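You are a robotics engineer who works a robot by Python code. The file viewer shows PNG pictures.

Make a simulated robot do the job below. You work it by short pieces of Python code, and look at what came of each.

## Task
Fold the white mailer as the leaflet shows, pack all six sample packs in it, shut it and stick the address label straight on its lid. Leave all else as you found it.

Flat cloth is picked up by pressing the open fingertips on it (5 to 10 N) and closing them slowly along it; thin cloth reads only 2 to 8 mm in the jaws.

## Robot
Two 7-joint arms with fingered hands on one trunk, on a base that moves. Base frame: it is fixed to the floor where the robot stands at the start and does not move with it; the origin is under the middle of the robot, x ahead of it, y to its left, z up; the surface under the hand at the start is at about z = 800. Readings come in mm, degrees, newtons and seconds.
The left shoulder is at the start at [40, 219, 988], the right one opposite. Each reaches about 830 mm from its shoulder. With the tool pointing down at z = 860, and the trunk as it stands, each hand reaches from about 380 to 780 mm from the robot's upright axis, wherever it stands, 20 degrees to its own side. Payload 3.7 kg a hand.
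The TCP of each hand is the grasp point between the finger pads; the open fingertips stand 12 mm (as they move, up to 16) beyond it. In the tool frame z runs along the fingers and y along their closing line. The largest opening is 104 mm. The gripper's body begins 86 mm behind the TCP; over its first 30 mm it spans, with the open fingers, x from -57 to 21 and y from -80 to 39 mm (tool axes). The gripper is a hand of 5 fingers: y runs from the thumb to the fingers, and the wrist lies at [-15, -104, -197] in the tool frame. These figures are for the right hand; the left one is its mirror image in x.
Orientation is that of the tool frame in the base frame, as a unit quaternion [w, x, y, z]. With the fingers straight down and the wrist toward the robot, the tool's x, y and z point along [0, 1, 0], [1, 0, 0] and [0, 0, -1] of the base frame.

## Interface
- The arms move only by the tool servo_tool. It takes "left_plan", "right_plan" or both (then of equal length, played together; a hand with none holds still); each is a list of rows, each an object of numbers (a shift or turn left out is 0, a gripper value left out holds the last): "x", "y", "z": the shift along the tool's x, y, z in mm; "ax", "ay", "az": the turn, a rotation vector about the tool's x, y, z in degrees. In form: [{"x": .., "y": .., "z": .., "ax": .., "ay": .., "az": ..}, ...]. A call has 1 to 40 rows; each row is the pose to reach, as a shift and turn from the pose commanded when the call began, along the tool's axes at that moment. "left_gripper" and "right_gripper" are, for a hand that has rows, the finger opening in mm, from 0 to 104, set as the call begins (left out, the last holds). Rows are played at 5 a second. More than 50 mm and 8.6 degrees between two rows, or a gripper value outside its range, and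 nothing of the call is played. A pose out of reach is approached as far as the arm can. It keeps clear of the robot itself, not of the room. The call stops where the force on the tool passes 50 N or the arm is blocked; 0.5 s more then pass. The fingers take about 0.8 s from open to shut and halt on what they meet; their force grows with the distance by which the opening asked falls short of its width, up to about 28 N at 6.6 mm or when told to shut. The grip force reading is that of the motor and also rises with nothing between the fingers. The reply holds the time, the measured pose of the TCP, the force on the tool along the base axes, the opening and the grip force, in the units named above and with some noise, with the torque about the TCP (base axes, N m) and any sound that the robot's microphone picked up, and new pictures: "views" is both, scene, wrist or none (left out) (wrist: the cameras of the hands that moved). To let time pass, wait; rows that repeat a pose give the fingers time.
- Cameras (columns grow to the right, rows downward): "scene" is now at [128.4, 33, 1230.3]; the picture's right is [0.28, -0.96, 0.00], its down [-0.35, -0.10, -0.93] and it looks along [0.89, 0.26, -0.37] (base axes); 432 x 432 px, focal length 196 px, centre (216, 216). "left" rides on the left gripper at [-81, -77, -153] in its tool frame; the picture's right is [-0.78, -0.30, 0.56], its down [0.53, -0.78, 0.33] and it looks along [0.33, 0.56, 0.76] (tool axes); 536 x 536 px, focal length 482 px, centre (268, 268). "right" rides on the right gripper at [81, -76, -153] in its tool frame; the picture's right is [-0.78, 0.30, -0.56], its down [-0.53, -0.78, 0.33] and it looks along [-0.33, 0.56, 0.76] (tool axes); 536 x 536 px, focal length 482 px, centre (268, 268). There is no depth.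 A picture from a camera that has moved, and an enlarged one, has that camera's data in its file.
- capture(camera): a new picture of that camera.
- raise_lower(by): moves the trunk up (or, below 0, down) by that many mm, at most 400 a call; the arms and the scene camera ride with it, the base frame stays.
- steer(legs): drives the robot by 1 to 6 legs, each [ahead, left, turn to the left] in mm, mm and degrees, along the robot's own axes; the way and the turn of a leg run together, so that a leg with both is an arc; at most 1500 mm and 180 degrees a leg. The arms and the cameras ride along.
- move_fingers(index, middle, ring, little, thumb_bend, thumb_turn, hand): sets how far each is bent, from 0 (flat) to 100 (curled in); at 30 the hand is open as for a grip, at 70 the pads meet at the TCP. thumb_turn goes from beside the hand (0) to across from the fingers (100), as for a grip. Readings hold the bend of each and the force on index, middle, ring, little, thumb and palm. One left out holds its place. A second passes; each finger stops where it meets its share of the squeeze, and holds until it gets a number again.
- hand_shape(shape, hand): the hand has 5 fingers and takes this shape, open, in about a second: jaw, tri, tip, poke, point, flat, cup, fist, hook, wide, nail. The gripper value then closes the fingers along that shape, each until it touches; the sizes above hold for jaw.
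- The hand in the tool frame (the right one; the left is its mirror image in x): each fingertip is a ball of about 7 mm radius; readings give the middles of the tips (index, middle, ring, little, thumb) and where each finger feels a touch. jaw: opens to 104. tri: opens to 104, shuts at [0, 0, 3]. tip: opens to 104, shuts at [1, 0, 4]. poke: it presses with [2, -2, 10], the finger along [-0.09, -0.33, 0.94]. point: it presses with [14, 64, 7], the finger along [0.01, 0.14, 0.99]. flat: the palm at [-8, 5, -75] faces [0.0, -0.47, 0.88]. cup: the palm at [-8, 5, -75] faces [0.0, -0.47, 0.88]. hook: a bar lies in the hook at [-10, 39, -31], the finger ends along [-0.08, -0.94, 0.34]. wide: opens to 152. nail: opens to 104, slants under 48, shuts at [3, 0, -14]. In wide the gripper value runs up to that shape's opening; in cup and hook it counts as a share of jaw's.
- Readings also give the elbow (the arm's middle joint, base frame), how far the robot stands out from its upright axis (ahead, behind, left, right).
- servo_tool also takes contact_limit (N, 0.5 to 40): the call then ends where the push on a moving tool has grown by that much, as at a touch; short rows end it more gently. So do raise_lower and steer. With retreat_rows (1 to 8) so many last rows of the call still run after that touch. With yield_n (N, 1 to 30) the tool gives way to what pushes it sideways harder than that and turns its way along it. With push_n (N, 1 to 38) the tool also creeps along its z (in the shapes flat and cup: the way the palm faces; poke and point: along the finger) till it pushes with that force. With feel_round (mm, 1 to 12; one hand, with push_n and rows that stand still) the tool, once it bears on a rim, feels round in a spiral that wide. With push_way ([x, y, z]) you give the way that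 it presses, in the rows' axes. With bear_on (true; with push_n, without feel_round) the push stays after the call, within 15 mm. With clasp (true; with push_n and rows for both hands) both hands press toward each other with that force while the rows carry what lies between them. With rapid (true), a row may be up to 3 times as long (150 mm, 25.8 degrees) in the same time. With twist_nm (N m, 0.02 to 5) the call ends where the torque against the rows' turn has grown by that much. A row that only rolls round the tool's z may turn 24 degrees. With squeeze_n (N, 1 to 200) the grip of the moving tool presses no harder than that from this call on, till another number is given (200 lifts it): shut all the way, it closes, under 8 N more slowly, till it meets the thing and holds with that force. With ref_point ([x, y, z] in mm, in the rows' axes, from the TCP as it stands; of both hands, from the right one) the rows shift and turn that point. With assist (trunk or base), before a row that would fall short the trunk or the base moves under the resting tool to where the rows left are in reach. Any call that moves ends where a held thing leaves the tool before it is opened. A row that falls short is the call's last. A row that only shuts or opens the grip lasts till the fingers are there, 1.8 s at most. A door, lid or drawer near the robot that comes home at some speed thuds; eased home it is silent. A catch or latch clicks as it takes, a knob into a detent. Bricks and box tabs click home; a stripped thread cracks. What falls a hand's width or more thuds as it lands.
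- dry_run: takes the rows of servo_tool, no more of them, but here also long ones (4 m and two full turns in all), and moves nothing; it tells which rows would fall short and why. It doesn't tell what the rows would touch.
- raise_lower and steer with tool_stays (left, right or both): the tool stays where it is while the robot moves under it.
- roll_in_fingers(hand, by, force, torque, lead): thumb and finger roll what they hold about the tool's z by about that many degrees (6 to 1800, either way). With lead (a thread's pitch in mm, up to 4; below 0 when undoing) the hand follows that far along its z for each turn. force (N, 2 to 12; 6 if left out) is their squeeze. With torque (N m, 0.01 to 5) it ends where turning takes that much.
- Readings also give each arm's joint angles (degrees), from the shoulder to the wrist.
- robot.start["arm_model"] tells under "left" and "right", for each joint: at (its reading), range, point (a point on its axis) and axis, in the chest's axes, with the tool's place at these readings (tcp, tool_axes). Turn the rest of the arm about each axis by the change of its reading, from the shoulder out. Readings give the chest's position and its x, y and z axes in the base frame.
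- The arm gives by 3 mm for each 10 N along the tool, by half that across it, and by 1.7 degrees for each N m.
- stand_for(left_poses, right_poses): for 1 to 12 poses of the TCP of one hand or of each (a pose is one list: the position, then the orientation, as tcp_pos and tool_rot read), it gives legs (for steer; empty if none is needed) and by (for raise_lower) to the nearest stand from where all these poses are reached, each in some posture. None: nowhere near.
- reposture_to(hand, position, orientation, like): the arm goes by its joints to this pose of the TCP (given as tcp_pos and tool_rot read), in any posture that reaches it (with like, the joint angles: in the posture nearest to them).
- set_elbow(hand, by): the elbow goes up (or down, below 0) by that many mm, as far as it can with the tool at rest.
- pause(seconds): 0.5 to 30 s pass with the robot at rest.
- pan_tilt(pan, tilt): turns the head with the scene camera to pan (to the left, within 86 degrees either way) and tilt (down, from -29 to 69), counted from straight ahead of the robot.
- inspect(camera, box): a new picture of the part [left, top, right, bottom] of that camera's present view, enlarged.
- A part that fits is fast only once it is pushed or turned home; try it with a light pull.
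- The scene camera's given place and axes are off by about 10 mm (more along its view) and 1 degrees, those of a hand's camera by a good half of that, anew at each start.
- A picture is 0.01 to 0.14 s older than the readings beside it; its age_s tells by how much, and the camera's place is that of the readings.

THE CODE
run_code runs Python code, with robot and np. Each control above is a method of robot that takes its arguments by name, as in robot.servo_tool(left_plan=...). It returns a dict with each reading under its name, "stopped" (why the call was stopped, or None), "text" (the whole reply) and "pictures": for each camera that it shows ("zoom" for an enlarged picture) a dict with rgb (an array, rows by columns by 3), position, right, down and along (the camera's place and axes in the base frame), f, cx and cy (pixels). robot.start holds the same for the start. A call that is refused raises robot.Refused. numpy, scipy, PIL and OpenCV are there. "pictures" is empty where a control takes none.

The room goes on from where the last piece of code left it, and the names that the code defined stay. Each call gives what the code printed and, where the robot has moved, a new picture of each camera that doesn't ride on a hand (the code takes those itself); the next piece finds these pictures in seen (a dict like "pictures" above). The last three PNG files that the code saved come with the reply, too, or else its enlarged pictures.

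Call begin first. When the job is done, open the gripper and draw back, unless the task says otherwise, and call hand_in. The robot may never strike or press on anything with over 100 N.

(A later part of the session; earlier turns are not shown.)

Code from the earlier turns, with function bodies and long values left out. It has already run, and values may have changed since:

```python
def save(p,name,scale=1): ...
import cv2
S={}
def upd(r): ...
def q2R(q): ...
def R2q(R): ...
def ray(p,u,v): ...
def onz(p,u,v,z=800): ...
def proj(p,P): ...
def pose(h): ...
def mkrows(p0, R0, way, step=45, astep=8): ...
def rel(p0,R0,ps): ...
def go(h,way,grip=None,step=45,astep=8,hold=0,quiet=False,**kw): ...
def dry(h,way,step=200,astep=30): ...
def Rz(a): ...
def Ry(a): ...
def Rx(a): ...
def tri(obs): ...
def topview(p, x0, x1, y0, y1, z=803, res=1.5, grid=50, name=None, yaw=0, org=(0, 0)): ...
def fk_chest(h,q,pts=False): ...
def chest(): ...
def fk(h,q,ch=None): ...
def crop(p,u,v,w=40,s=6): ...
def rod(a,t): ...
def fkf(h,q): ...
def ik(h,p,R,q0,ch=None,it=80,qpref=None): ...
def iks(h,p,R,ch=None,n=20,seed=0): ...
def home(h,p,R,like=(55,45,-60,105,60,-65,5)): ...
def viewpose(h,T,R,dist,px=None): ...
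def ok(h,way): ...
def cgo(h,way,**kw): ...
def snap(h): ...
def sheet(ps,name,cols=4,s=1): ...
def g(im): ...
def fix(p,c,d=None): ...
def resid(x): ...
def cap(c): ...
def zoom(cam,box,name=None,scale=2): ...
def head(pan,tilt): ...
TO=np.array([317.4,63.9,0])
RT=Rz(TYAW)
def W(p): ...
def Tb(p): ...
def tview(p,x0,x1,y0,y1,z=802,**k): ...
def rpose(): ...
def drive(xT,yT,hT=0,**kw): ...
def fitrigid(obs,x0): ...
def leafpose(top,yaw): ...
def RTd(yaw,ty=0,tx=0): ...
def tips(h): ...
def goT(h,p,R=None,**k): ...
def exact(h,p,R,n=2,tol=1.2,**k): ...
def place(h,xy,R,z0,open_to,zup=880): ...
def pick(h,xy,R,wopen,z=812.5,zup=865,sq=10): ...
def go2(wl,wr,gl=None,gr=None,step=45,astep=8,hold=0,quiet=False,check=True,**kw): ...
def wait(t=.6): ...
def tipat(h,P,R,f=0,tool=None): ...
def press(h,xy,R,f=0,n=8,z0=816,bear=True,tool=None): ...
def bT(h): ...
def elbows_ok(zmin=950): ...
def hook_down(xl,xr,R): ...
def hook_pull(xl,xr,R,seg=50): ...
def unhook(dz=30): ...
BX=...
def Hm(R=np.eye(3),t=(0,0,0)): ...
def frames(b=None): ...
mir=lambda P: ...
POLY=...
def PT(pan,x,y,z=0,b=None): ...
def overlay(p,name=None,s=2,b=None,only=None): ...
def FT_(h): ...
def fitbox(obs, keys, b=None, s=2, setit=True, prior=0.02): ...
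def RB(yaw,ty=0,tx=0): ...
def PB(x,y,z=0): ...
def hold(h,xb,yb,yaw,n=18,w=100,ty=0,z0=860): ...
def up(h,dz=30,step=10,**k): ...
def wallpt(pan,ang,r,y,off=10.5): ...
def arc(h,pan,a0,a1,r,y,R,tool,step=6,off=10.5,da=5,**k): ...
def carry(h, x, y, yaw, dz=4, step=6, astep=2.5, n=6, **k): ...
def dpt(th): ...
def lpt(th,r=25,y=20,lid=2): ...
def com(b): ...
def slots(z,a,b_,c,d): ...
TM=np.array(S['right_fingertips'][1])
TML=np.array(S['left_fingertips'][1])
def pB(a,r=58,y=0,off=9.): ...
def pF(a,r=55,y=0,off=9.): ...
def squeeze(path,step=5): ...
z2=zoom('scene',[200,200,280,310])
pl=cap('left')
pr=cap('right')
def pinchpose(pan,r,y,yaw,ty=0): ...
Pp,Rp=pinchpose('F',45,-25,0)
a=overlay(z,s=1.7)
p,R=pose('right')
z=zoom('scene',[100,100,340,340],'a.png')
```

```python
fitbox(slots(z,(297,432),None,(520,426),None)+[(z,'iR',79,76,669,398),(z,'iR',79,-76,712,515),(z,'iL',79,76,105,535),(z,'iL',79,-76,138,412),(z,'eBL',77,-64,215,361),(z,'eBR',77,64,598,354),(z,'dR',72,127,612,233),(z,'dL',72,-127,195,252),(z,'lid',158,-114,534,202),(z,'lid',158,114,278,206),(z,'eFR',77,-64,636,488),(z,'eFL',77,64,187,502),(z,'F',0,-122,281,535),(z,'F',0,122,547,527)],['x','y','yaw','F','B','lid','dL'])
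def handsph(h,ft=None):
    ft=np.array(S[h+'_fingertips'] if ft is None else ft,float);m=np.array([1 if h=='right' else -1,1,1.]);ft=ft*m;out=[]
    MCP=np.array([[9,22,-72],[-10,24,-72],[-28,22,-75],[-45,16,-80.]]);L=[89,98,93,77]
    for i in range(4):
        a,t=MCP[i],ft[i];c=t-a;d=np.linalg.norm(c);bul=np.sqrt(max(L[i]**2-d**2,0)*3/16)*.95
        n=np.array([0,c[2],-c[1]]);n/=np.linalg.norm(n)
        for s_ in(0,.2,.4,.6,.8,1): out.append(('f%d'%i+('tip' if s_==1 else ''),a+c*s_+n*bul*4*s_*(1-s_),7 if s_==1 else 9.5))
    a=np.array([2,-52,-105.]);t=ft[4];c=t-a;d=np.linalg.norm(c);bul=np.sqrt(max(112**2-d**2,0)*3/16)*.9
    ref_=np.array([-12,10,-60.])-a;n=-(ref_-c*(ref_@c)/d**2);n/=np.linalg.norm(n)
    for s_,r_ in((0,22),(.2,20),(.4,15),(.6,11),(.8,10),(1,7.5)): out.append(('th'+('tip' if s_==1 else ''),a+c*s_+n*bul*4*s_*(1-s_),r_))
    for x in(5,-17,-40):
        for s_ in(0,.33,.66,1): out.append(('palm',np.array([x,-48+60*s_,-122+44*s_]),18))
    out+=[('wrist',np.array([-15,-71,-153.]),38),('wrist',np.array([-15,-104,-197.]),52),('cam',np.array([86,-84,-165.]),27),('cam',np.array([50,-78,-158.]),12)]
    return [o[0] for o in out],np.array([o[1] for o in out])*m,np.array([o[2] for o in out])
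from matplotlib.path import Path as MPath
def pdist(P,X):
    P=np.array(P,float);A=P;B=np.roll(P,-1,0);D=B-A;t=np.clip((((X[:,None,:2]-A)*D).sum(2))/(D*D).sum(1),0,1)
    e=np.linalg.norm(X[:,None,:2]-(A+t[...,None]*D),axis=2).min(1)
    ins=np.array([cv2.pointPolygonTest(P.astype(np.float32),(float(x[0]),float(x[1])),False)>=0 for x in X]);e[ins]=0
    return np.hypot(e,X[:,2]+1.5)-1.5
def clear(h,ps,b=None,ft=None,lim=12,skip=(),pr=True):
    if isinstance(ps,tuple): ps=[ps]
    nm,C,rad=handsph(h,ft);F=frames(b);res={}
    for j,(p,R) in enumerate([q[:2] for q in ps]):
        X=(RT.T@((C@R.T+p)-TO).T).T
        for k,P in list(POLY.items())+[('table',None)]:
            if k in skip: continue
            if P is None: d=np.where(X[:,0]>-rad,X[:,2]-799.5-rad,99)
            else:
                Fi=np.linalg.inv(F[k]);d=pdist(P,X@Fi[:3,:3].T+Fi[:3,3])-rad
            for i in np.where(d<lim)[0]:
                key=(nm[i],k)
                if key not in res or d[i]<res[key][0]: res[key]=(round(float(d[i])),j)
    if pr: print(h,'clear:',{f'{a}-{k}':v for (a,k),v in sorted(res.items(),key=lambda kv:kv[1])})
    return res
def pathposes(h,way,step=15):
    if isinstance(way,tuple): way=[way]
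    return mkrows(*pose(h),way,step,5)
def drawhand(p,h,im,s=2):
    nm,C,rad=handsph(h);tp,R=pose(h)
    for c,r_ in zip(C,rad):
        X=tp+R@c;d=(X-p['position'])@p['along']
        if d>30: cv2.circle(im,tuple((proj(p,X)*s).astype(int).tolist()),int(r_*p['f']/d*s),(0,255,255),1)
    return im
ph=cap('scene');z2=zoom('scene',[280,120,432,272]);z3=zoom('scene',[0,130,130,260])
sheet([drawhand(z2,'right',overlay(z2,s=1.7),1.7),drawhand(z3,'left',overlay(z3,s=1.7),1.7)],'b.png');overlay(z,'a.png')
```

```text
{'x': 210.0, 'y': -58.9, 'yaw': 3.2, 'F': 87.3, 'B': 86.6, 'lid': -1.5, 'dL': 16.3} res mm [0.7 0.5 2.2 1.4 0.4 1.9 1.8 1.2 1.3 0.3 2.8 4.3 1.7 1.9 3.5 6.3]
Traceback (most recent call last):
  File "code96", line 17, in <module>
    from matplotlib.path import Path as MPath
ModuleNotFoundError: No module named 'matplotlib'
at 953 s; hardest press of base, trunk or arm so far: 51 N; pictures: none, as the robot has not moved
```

```python
def pdist(P,X):
    P=np.array(P,float);A=P;B=np.roll(P,-1,0);D=B-A;t=np.clip((((X[:,None,:2]-A)*D).sum(2))/(D*D).sum(1),0,1)
    e=np.linalg.norm(X[:,None,:2]-(A+t[...,None]*D),axis=2).min(1)
    ins=np.array([cv2.pointPolygonTest(P.astype(np.float32),(float(x[0]),float(x[1])),False)>=0 for x in X]);e[ins]=0
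    return np.hypot(e,X[:,2]+1.5)-1.5
def clear(h,ps,b=None,ft=None,lim=12,skip=(),pr=True):
    if isinstance(ps,tuple): ps=[ps]
    nm,C,rad=handsph(h,ft);res={}
    for j,(p,R) in enumerate([q[:2] for q in ps]):
        F=frames(b[j] if isinstance(b,list) else b)
        X=(RT.T@((C@R.T+p)-TO).T).T
        for k,P in list(POLY.items())+[('table',None)]:
            if k in skip: continue
            if P is None: d=np.where(X[:,0]>-rad,X[:,2]-799.5-rad,99)
            else:
                Fi=np.linalg.inv(F[k]);d=pdist(P,X@Fi[:3,:3].T+Fi[:3,3])-rad
            for i in np.where(d<lim)[0]:
                key=(nm[i],k)
                if key not in res or d[i]<res[key][0]: res[key]=(round(float(d[i])),j)
    if pr: print(h,'clear:',{f'{a}-{k}':v for (a,k),v in sorted(res.items(),key=lambda kv:kv[1])})
    return res
def pathposes(h,way,step=15):
    if isinstance(way,tuple): way=[way]
    return mkrows(*pose(h),way,step,5)
def drawhand(p,h,im,s=2):
    nm,C,rad=handsph(h);tp,R=pose(h)
    for c,r_ in zip(C,rad):
        X=tp+R@c;d=(X-p['position'])@p['along']
        if d>30: cv2.circle(im,tuple((proj(p,X)*s).astype(int).tolist()),int(r_*p['f']/d*s),(0,255,255),1)
    return im
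z2=zoom('scene',[280,120,432,272]);z3=zoom('scene',[0,130,130,260])
sheet([drawhand(z2,'right',overlay(z2,s=1.7),1.7),drawhand(z3,'left',overlay(z3,s=1.7),1.7)],'b.png');overlay(z,'a.png')
```

```text
at 953 s; hardest press of base, trunk or arm so far: 51 N; pictures: b.png, a.png
```

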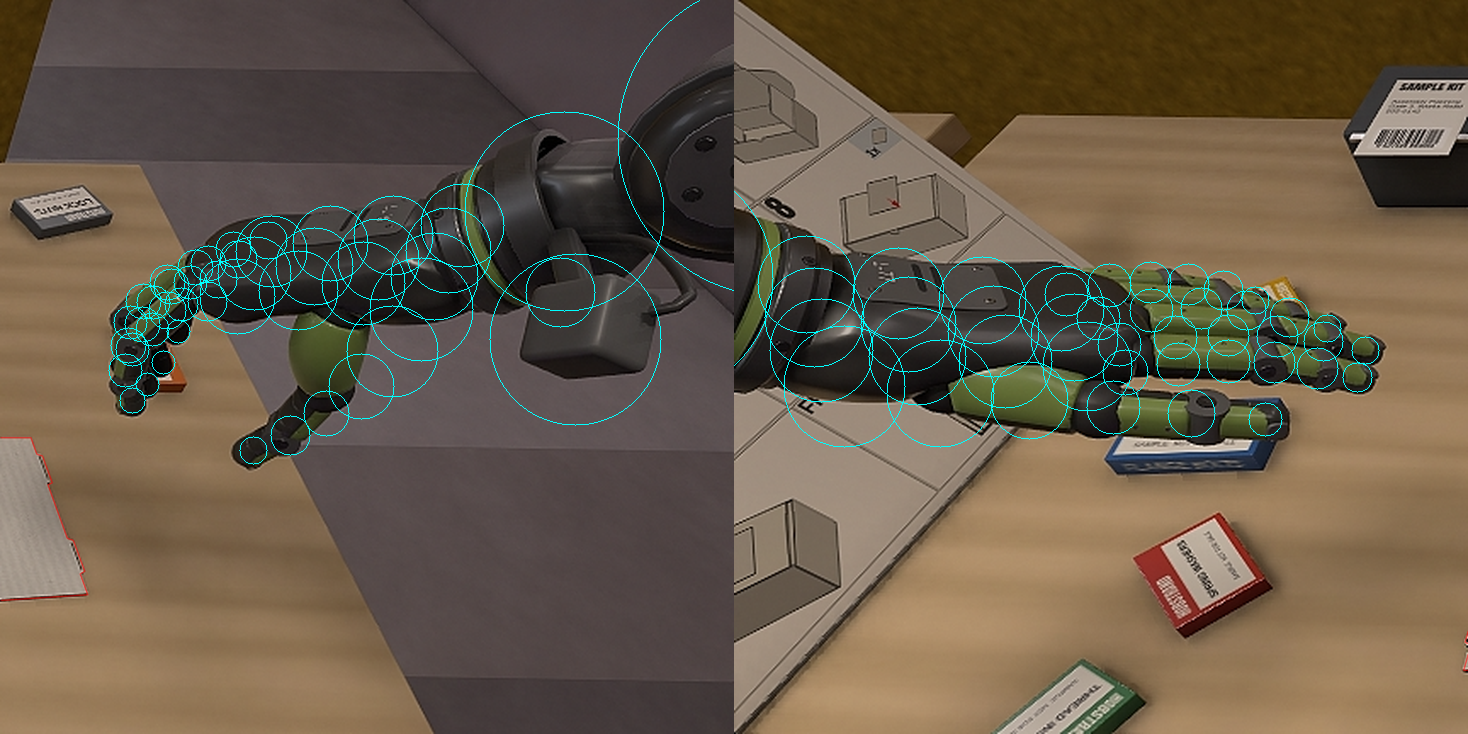

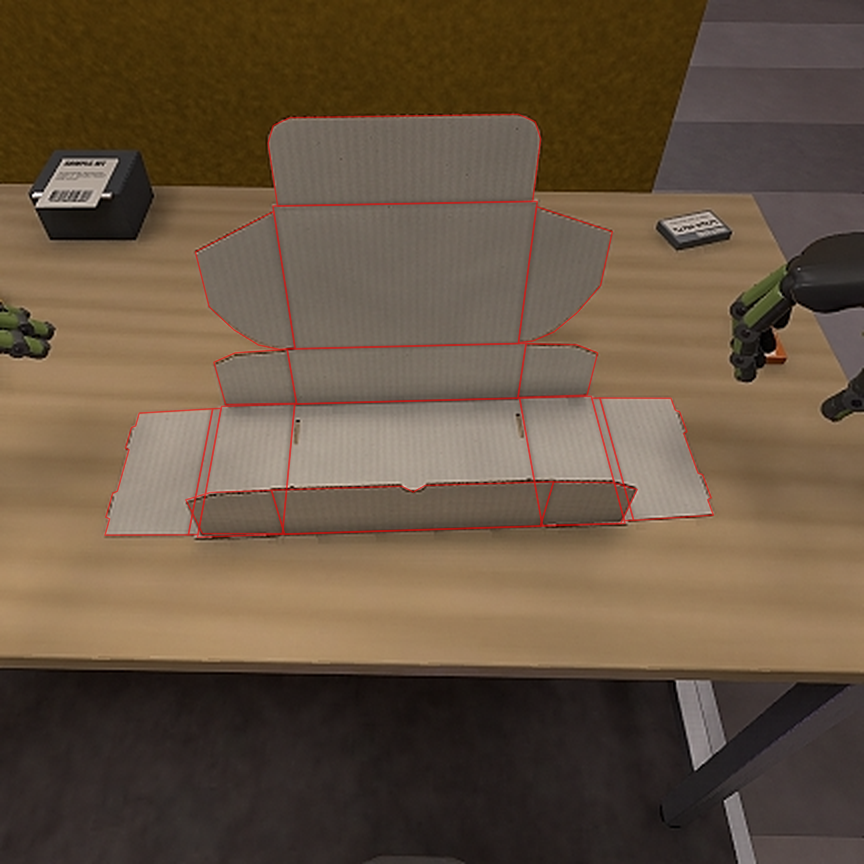

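```python
import inspect as _i
def handsph(h,ft=None):
    ft=np.array(S[h+'_fingertips'] if ft is None else ft,float);m=np.array([1 if h=='right' else -1,1,1.]);ft=ft*m;out=[]
    MCP=np.array([[9,22,-72],[-10,24,-72],[-28,22,-75],[-45,16,-80.]]);L=[89,98,93,77]
    for i in range(4):
        a,t=MCP[i],ft[i];c=t-a;d=np.linalg.norm(c);bul=np.sqrt(max(L[i]**2-d**2,0)*3/16)*.95
        n=np.array([0,c[2],-c[1]]);n/=np.linalg.norm(n)
        for s_ in(0,.2,.4,.6,.8,1): out.append(('f%d'%i+('tip' if s_==1 else ''),a+c*s_+n*bul*4*s_*(1-s_),7 if s_==1 else 9.5))
    a=np.array([4,-25,-98.]);t=ft[4];c=t-a;d=np.linalg.norm(c);bul=np.sqrt(max(108**2-d**2,0)*3/16)*.9
    ref_=np.array([-12,25,-60.])-a;n=-(ref_-c*(ref_@c)/d**2);n/=np.linalg.norm(n)
    for s_,r_ in((0,20),(.2,19),(.4,14),(.6,11),(.8,10),(1,8)): out.append(('th'+('tip' if s_==1 else ''),a+c*s_+n*bul*4*s_*(1-s_),r_))
    for x in(5,-17,-40):
        for s_ in(0,.33,.66,1): out.append(('palm',np.array([x,-48+60*s_,-122+44*s_]),18))
    out+=[('wrist',np.array([-15,-71,-153.]),36),('wrist',np.array([-15,-104,-197.]),50),('cam',np.array([86,-84,-165.]),25),('cam',np.array([50,-78,-158.]),12)]
    return [o[0] for o in out],np.array([o[1] for o in out])*m,np.array([o[2] for o in out])
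def hold(h,xb,yb,yaw,n=18,w=100,ty=-.7,z0=910):
    R=RB(yaw,ty);P=PB(xb,yb)
    cgo(h,(W([P[0],P[1],z0]),R),grip=w,quiet=True,hold=3)
    clear(h,pathposes(h,(W([P[0],P[1],813]),R)),skip=('base','table'))
    r=go(h,(W([P[0],P[1],822]),R),step=10,quiet=True,contact_limit=3)
    if r['stopped']: raise RuntimeError('early touch '+bT(h))
    go(h,(W([P[0],P[1],803]),R),step=1.2,contact_limit=2,quiet=True)
    if S[h+'_elbow'][2]<930: raise RuntimeError('elbow low')
    go(h,pose(h),hold=7,push_n=n,push_way=[float(x) for x in R.T@np.array([0,0,-1.])],bear_on=True)
hold('right',-12,-35,75,w=90)
def earpose(pan,th,r=52,zz=40,off=9.):
    h='left' if pan[2]=='L' else 'right';sg=1 if h=='left' else -1
    ysg=1 if pan in('eFL','eBR') else -1
    yaw=np.interp(th,[-20,0,127],[-25,-25,-105]) if pan[1]=='F' else np.interp(th,[-20,30,127],[-112,-112,-68])
    R=RB(sg*yaw,-5);b=dict(BX,**{pan:th})
    return tipat(h,PT(pan,r,ysg*zz,-off,b),R,tool=TML if h=='left' else TM),b
for pan in('eFL','eBL'):
    ps,bs=zip(*[earpose(pan,a) for a in range(0,128,9)])
    clear('left',list(ps),b=list(bs));print(ok('left',list(ps)[::3]),[ik('left',*q,S['left_joint angles'])[1:3] for q in ps[::4]])
```

```text
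right clear: {}
right t=963.9 T=[202.9 -93.2 813.5] F=[-3.7 -3.5 19.2] w=91.0 ff=[0.0, 10.1, 0.1, 0.0, 9.2, 0.0] elbow=[  -8. -414. 1059.] 
left clear: {'f2tip-eFL': (-2, 0), 'f1tip-eFL': (-1, 0), 'f0tip-eFL': (1, 14), 'f2-eFL': (8, 0), 'f1-eFL': (10, 0), 'f0-eFL': (11, 14)}
True [(np.float64(4.1791666714860246e-13), 5.412619138049649), (np.float64(2.2476623591035878e-13), 22.39758314332677), (np.float64(1.5272144059521332e-13), 43.611819769689745), (np.float64(3.9689603381060174e-13), 41.25373707423796)]
left clear: {'f0tip-eBL': (-8, 3), 'f0-eBL': (-4, 0), 'f1tip-eBL': (-1, 0), 'f1-eBL': (2, 0), 'f2tip-eBL': (3, 14)}
NO: left hand would fall short: row 2, 3, 4 (row 2: the arm is stretched; short by 72.0 mm and 13.0 degrees; another posture of the arm reaches the last pose; with assist the robot looks for a place from which the rows are in reach)
False [(np.float64(91.00826015643096), 17.1887338539247), (np.float64(47.4203470800916), 17.1887338539247), (np.float64(2.4452470737665033e-13), 32.550728003382815), (np.float64(2.2582238143957956e-13), 49.9527176843702)]
at 964 s; hardest press of base, trunk or arm so far: 51 N; pictures: scene
```

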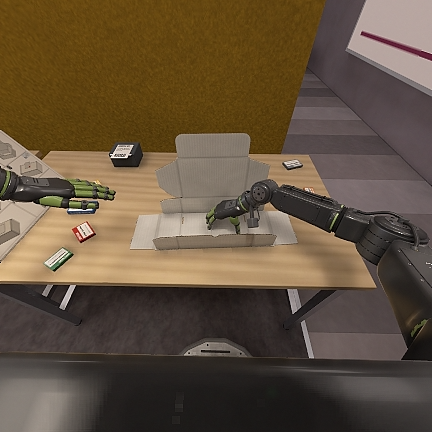

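```python
def fold_ear(pan,a0,a1,back=55,hold_s=1.5):
    h='left' if pan[2]=='L' else 'right'
    way=[earpose(pan,a)[0] for a in np.linspace(a0,a1,max(2,int(abs(a1-a0)/6)))[1:]]
    r=cgo(h,way,step=7,astep=5,contact_limit=6);wait(hold_s);print(FT_(h),S[h+'_finger forces'])
    z=zoom('scene',ZB);a=overlay(z,b=dict(BX,**{pan:a1}),s=1.7)
    cgo(h,[earpose(pan,a)[0] for a in np.linspace(a1,back,6)[1:]],step=10,quiet=True);wait(1)
    z=zoom('scene',ZB);sheet([a,overlay(z,b=dict(BX,**{pan:90}),s=1.7)],'a.png');return z
ZB=[125,150,305,290]
(p0,R0),_=earpose('eFL',-22)
way=[(p0+RT@[30,60,70],R0),(p0+RT@[0,25,15],R0),(p0,R0)]
clear('left',pathposes('left',way));cgo('left',way,step=25,quiet=True)
z=fold_ear('eFL',-22,125);save(z,'b.png',2)
```

```text
left clear: {'f1tip-eFL': (11, 14)}
left t=978.0 T=[177.7 143.7 814.9] F=[ 0.1  1.6 -1.4] w=95.8 ff=[0.0, 1.0, 0.0, 0.1, 0.0, 0.0] elbow=[ -53.  354. 1081.] 
[0.3 0.1 0.4] [0.1, 0.7, 0.0, 0.1, 0.0, 0.1]
at 984 s; hardest press of base, trunk or arm so far: 51 N; pictures: scene, a.png, b.png
```

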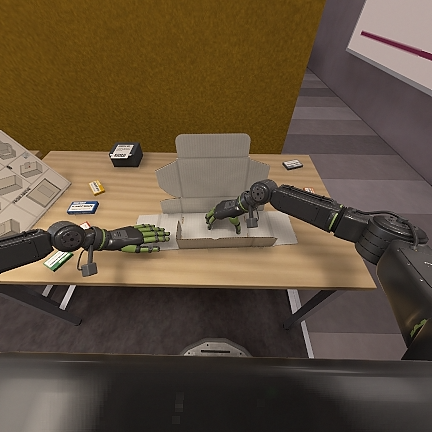

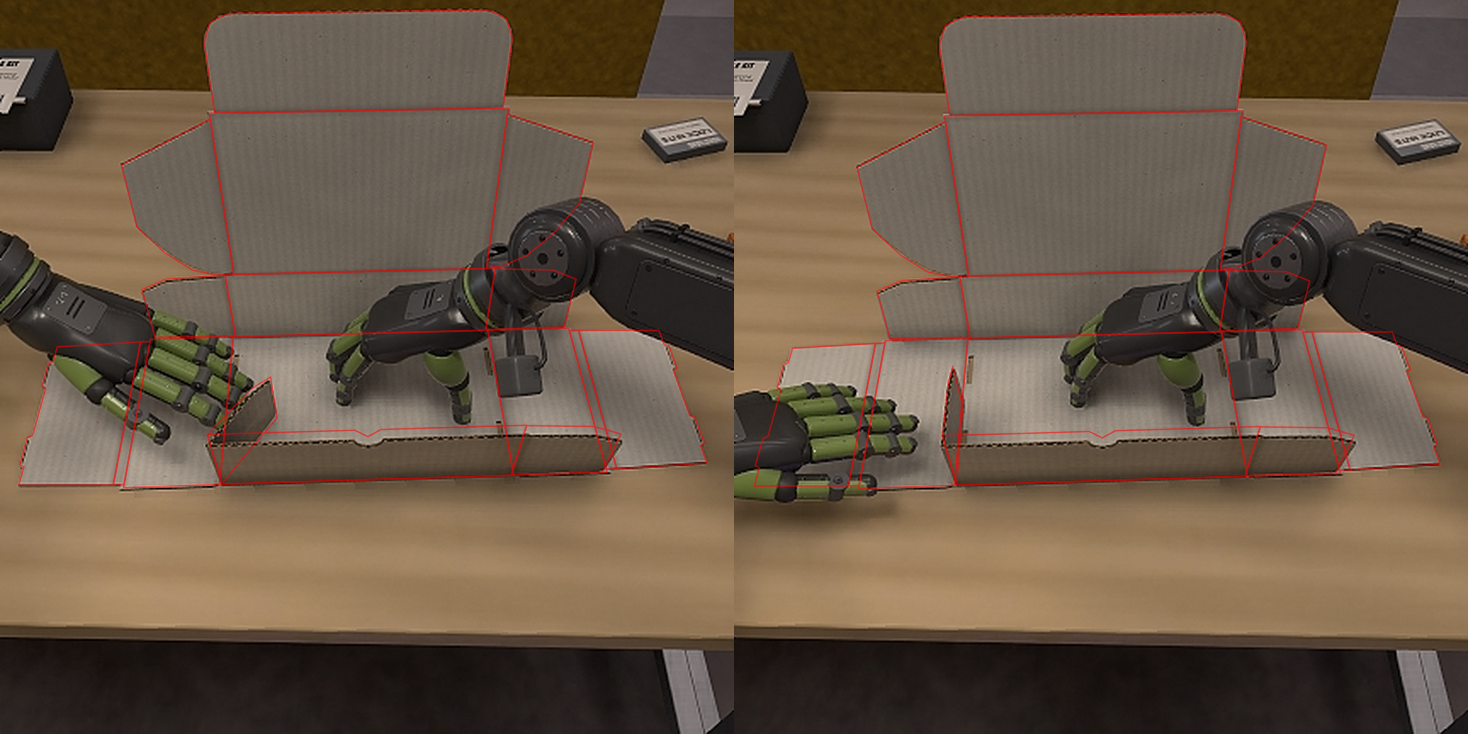

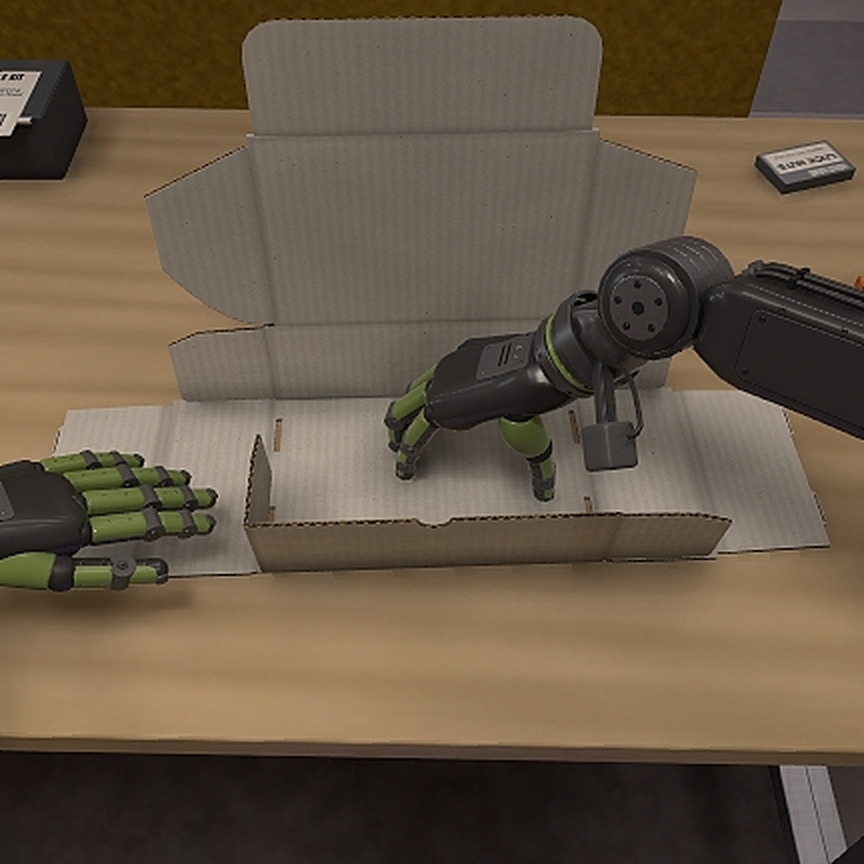

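```python
fitbox([(z,'F',79.5,-122,246,527),(z,'F',79.5,122,622,515),(z,'eFR',77,-64,732,519),(z,'eFL',77,64,258,436),(z,'eBL',77,-64,167,347),(z,'lid',158,-114,600,130),(z,'lid',158,114,245,133),(z,'dR',72,127,697,171)],['F','eFL','B','lid'],b=dict(BX,eFL=90))
wait(10)
z2=zoom('scene',ZB);overlay(z2,'a.png')
d=np.abs(z2['rgb'].astype(int)-z['rgb']).mean(2);save((np.clip(d*4,0,255)).astype(np.uint8),'b.png',1.5)
overlay(cap('left'),'c.png',1.5)
```

```text
{'F': 80.6, 'eFL': 91.6, 'B': 90.6, 'lid': -8.2} res mm [1.5 0.5 2.2 2.1 0.5 1.9 2.5 0.2]
at 994 s; hardest press of base, trunk or arm so far: 51 N; pictures: scene, a.png, b.png, c.png
```

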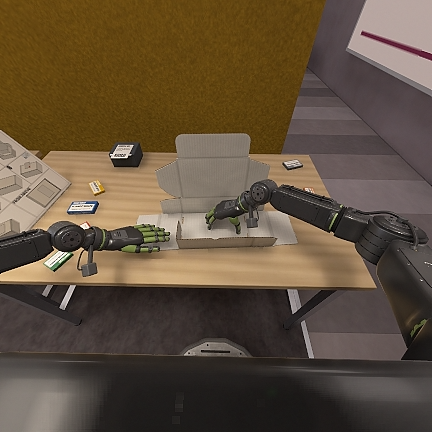

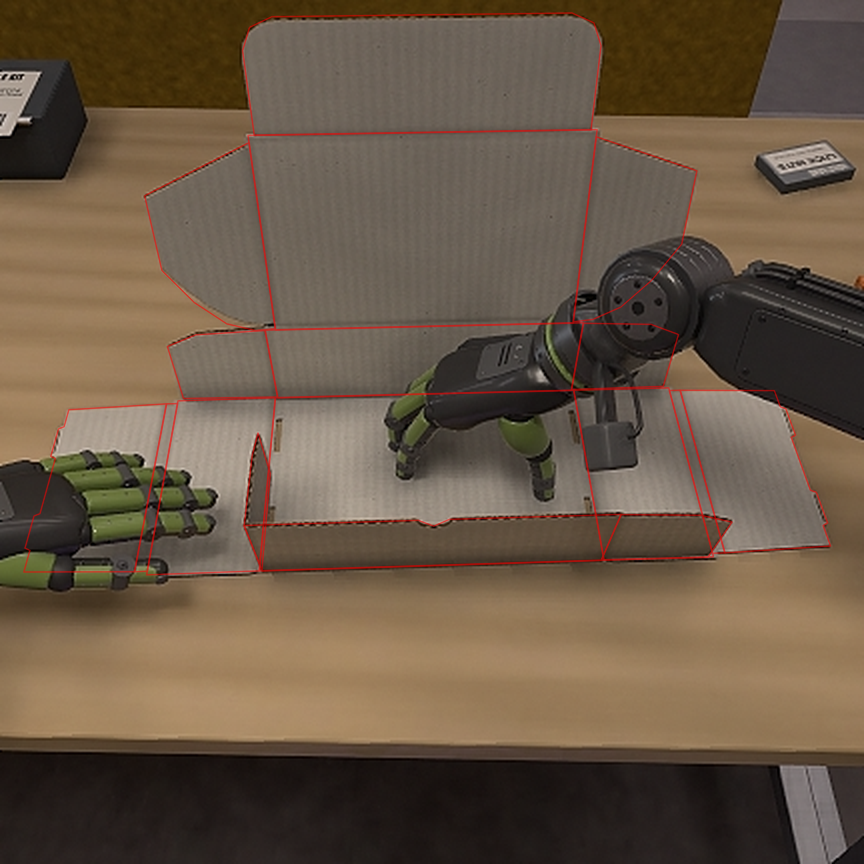

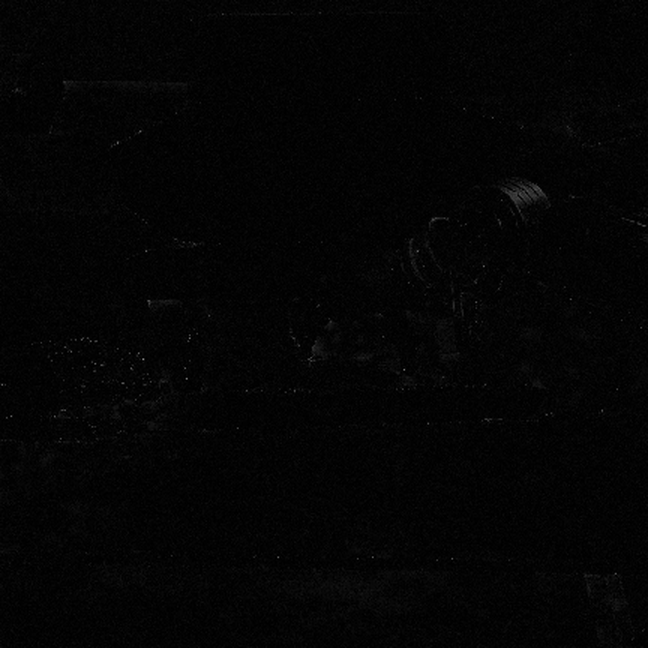

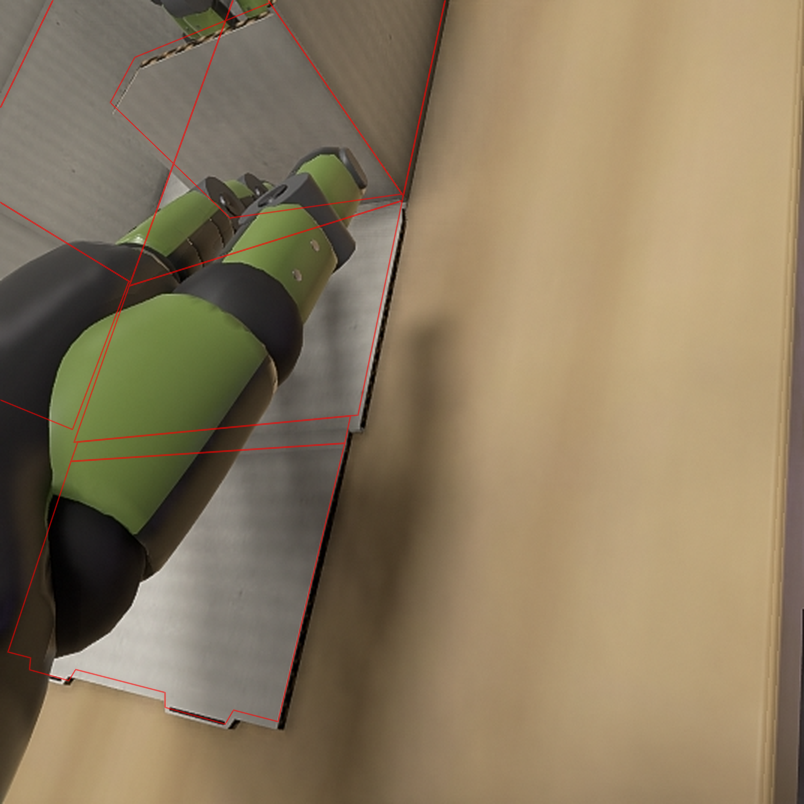

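```python
BX.update(F=82,B=87,lid=-2.5)
p,R=pose('left');cgo('left',(p+RT@[0,70,40],R),quiet=True)
up('right',12)
drive(-215,-60,tool_stays='both');print(bT('left'),bT('right'))
hold('right',-12,-35,75,w=90,z0=826)
def earpose(pan,th,r=52,off=9.):
    h='left' if pan[2]=='L' else 'right';sg=1 if h=='left' else -1
    ysg=1 if pan in('eFL','eBR') else -1;zz=np.interp(th,[0,127],[45,36])
    yaw=np.interp(th,[-20,0,127],[-25,-25,-105]) if pan[1]=='F' else np.interp(th,[-20,30,127],[-108,-108,-68])
    R=RB(sg*yaw,-5);b=dict(BX,**{pan:th})
    return tipat(h,PT(pan,r,ysg*zz,-off,b),R,tool=TML if h=='left' else TM),b
(p0,R0),_=earpose('eBL',-30)
way=[(p0+RT@[-30,75,20],R0),(p0+RT@[0,60,10],R0),(p0,R0)]
clear('left',pathposes('left',way));print(ok('left',way+[earpose('eBL',a)[0] for a in(0,30,60,90,125)]),Tb(way[1][0]+R0@[15,-104,-197]))
```

```text
robot T [-304.5  -74.8] -0.4 stopped in leg 1: the held thing left the tool; the commanded pose is now the measured one [570.0, 329.0, 598.0, 418.0]
left t=997.4 T=[ 89.5 247.9 859.9] F=[ 0.1 -0.5 -0.4] w=95.8 ff=[0.1, 0.0, 0.0, 0.0, 0.0, 0.0] elbow=[-219.  463. 1158.] stopped in leg 1: the held thing left the tool; the commanded pose is now the measured one right t=997.4 T=[201.6 -96.  812.7] F=[-0.7  0.2 -0.1] w=90.0 ff=[0.0, 0.1, 0.1, 0.0, 0.3, 0.0] elbow=[  -1. -422. 1063.] stopped in leg 1: the held thing left the tool; the commanded pose is now the measured one
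right clear: {}
right t=1003.3 T=[200.5 -92.5 812.9] F=[-2.7 -3.6 18.4] w=89.5 ff=[0.0, 11.6, 0.0, 0.0, 7.0, 0.1] elbow=[  -1. -418. 1056.] 
left clear: {'f0tip-eBL': (6, 22), 'f0-eBL': (7, 22)}
NO: left hand would fall short: row 2, 3, 4, 5, 6 (row 2: the arm is stretched; short by 53.0 mm and 12.0 degrees; another posture of the arm reaches the last pose; with assist the robot looks for a place from which the rows are in reach)
False [ 380.8  386.1 1015. ]
at 1003 s; hardest press of base, trunk or arm so far: 51 N; pictures: scene
```

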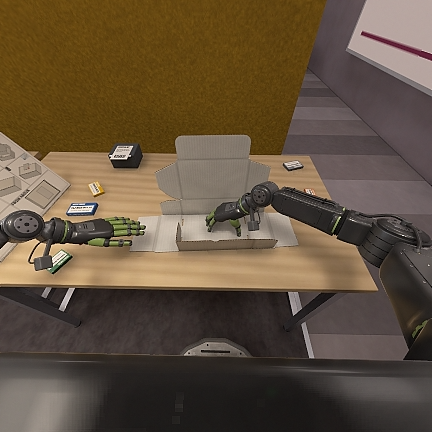

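```python
_go=go
def go(h,way,quiet=False,**k):
    r=_go(h,way,quiet=True,**k)
    if r['stopped'] and 'held thing left' in r['stopped']:
        print('  [held-left stop]',bT(h))
        if not HOLDING[h]:
            w=way if isinstance(way,list) else [way]
            if len(w)==1: r=_go(h,way,quiet=True,**k)
            else: raise RuntimeError('stop in multi-waypoint move')
        else: raise RuntimeError('lost the held thing')
    elif r['stopped'] and 'contact_limit' not in k: raise RuntimeError(r['stopped'])
    if not quiet or (r['stopped'] and k.get('contact_limit',0)>2.5): print(bT(h))
    return r
HOLDING={'left':False,'right':False}
def up(h,dz=30,step=10,**k):
    p,R=pose(h);t=p+[0,0,dz]
    for i in range(3):
        r=go(h,(t,R),step=step,quiet=True,**k)
        if np.linalg.norm(pose(h)[0]-t)<3: return r
    raise RuntimeError('up failed '+bT(h))
up('right',15);print(bT('right'))
drive(-205,50,tool_stays='both');print(bT('left'),bT('right'))
hold('right',-12,-35,75,w=90,z0=826)
print(ok('left',way+[earpose('eBL',a)[0] for a in(0,30,60,90,125)]))
head(-15,52);ZB=[120,130,320,310];z=zoom('scene',ZB);overlay(z,'a.png')
```

```text
right t=1005.1 T=[200.6 -93.  829.8] F=[-0.1 -0.4  0.4] w=90.7 ff=[0.0, 0.0, 0.0, 0.1, 0.0, 0.1] elbow=[   1. -423. 1063.] 
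robot T [-201.9   52.2] 0.5 None [471.0, 329.0, 598.0, 541.0]
left t=1008.7 T=[ 88.7 246.1 860. ] F=[ 0.8 -0.5 -0.6] w=95.8 ff=[0.0, 0.0, 0.0, 0.0, 0.1, 0.1] elbow=[-120.  581. 1148.]  right t=1008.7 T=[202.3 -94.  829.4] F=[0.1 0.6 0.1] w=90.7 ff=[0.1, 0.0, 0.0, 0.0, 0.0, 0.1] elbow=[   0. -419. 1085.] 
right clear: {}
right t=1015.2 T=[201.9 -93.6 815. ] F=[-4.1 -3.2 17.5] w=90.0 ff=[0.1, 10.7, 0.1, 0.0, 7.2, 0.0] elbow=[   2. -414. 1078.] 
True
at 1016 s; hardest press of base, trunk or arm so far: 51 N; pictures: scene, a.png
```

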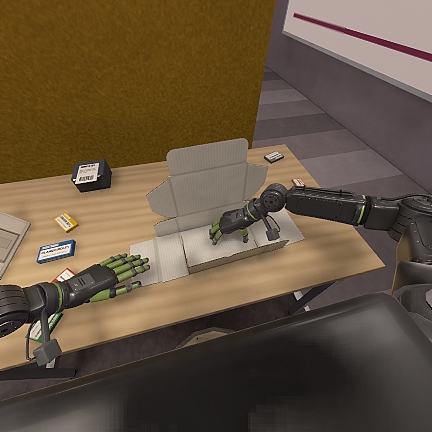

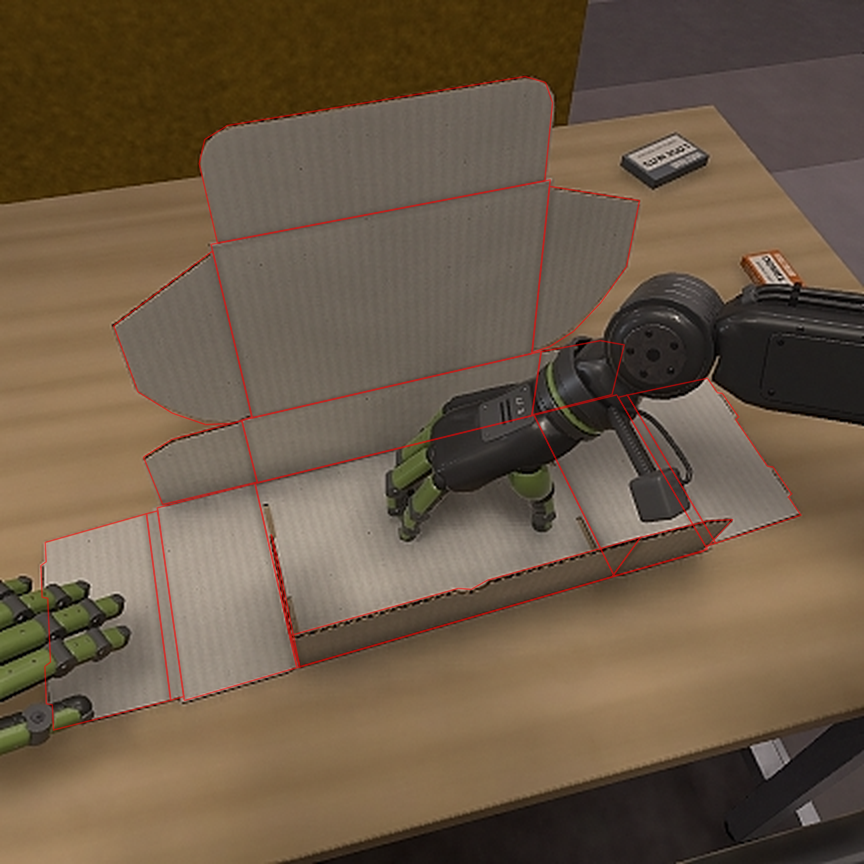

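```python
clear('left',pathposes('left',way));cgo('left',way,step=20,contact_limit=3)
z=fold_ear('eBL',-30,123,back=62);save(z,'b.png',2)
```

```text
left clear: {'f0tip-eBL': (6, 22), 'f0-eBL': (7, 22)}
left t=1030.3 T=[337.2 214.7 816.4] F=[-0.8  0.6  0.6] w=95.8 ff=[0.0, 0.0, 0.1, 0.0, 0.0, 0.1] elbow=[ 106.  395. 1076.] 
left t=1033.3 T=[292.3 223.3 818.9] F=[ 5.2  0.4 -0.6] w=0.1 ff=[4.7, 0.0, 0.0, 0.1, 0.0, 0.0] elbow=[  74.  449. 1078.] stopped in row 11 (left hand): the force on the tool changed by as much as was asked; the commanded 
[ 5.   2.7 -0.7] [5.5, 0.1, 0.1, 0.0, 0.1, 0.0]
at 1041 s; hardest press of base, trunk or arm so far: 51 N; pictures: scene, a.png, b.png
```

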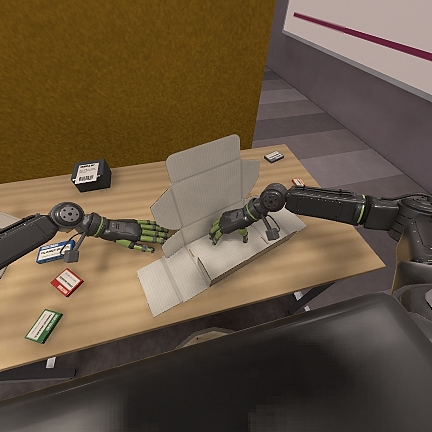

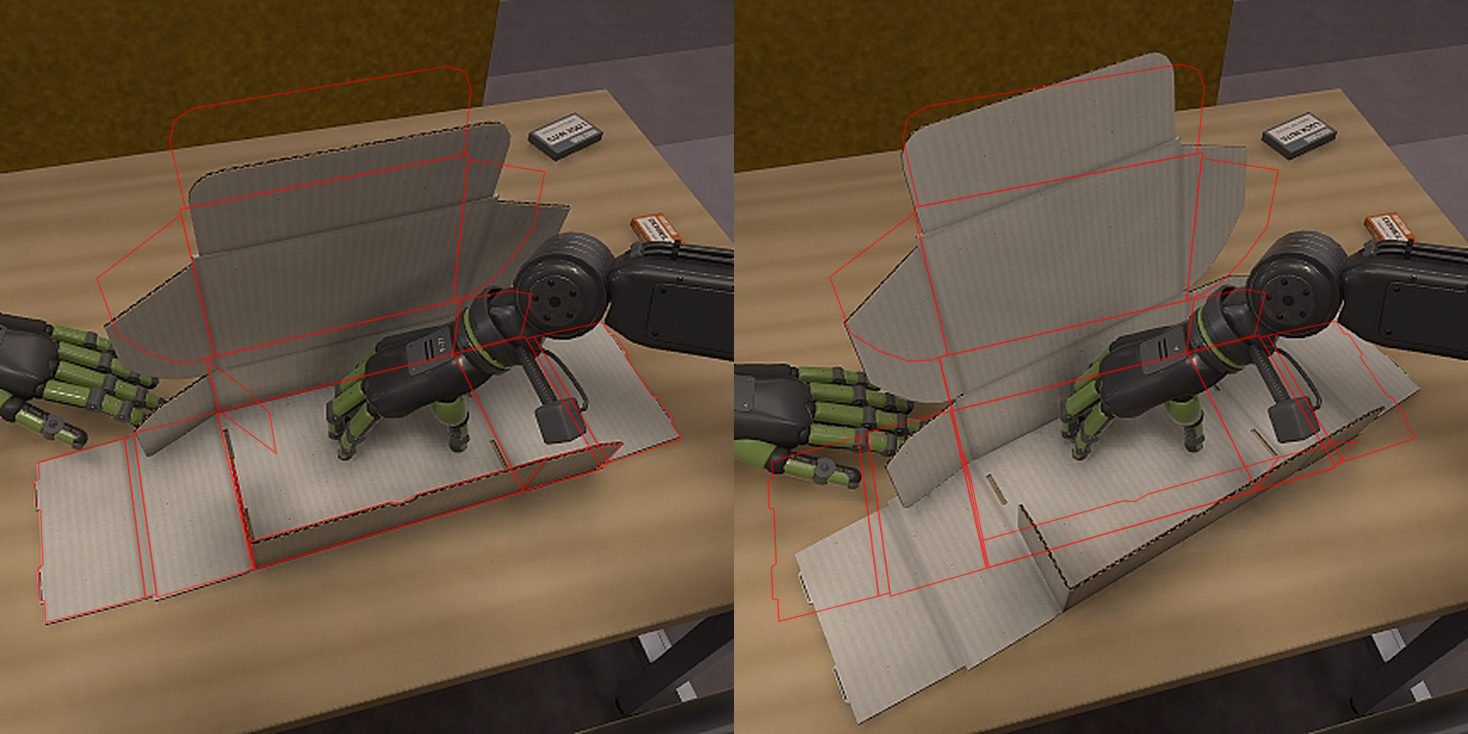

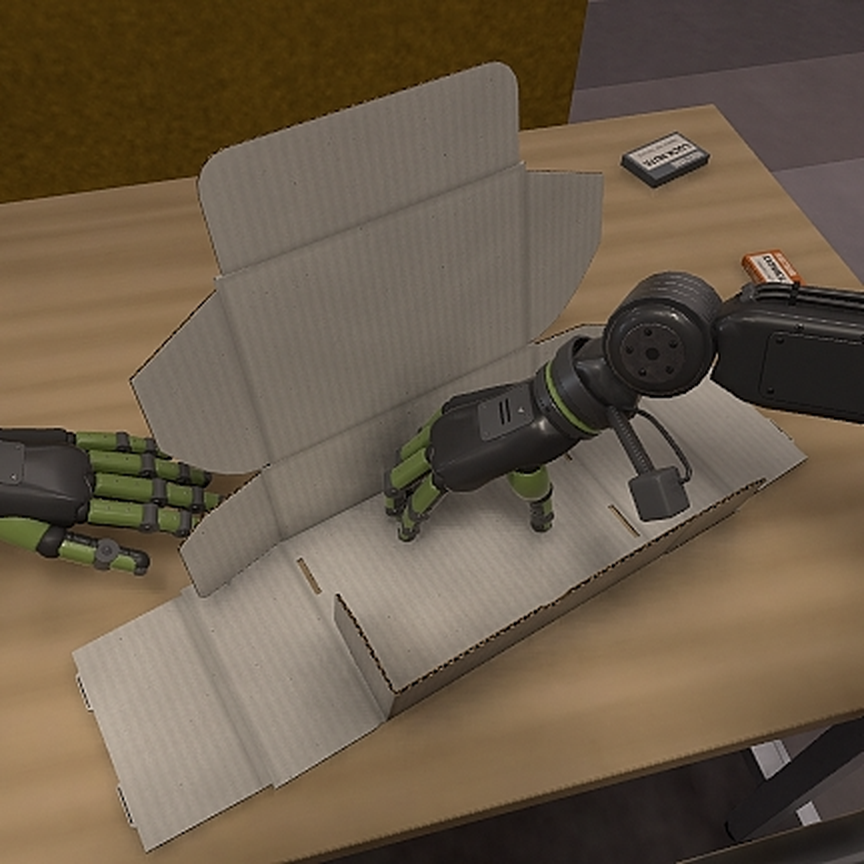

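```python
p,R=pose('left');go('left',[(p+RT@[25,8,3],R),(p+RT@[45,50,10],R)],step=6,contact_limit=6);wait(.5)
z=zoom('scene',[120,130,320,330],'a.png');Z1=z
zoom('scene',[150,220,220,290],'b.png')
save(cap('left'),'c.png',1.5)
```

```text
left t=1044.7 T=[280.1 249.7 828.3] F=[-0.3 -0.3  0.3] w=95.7 ff=[0.0, 0.0, 0.0, 0.0, 0.0, 0.0] elbow=[  39.  490. 1085.]
at 1045 s; hardest press of base, trunk or arm so far: 51 N; pictures: scene, a.png, b.png, c.png
```

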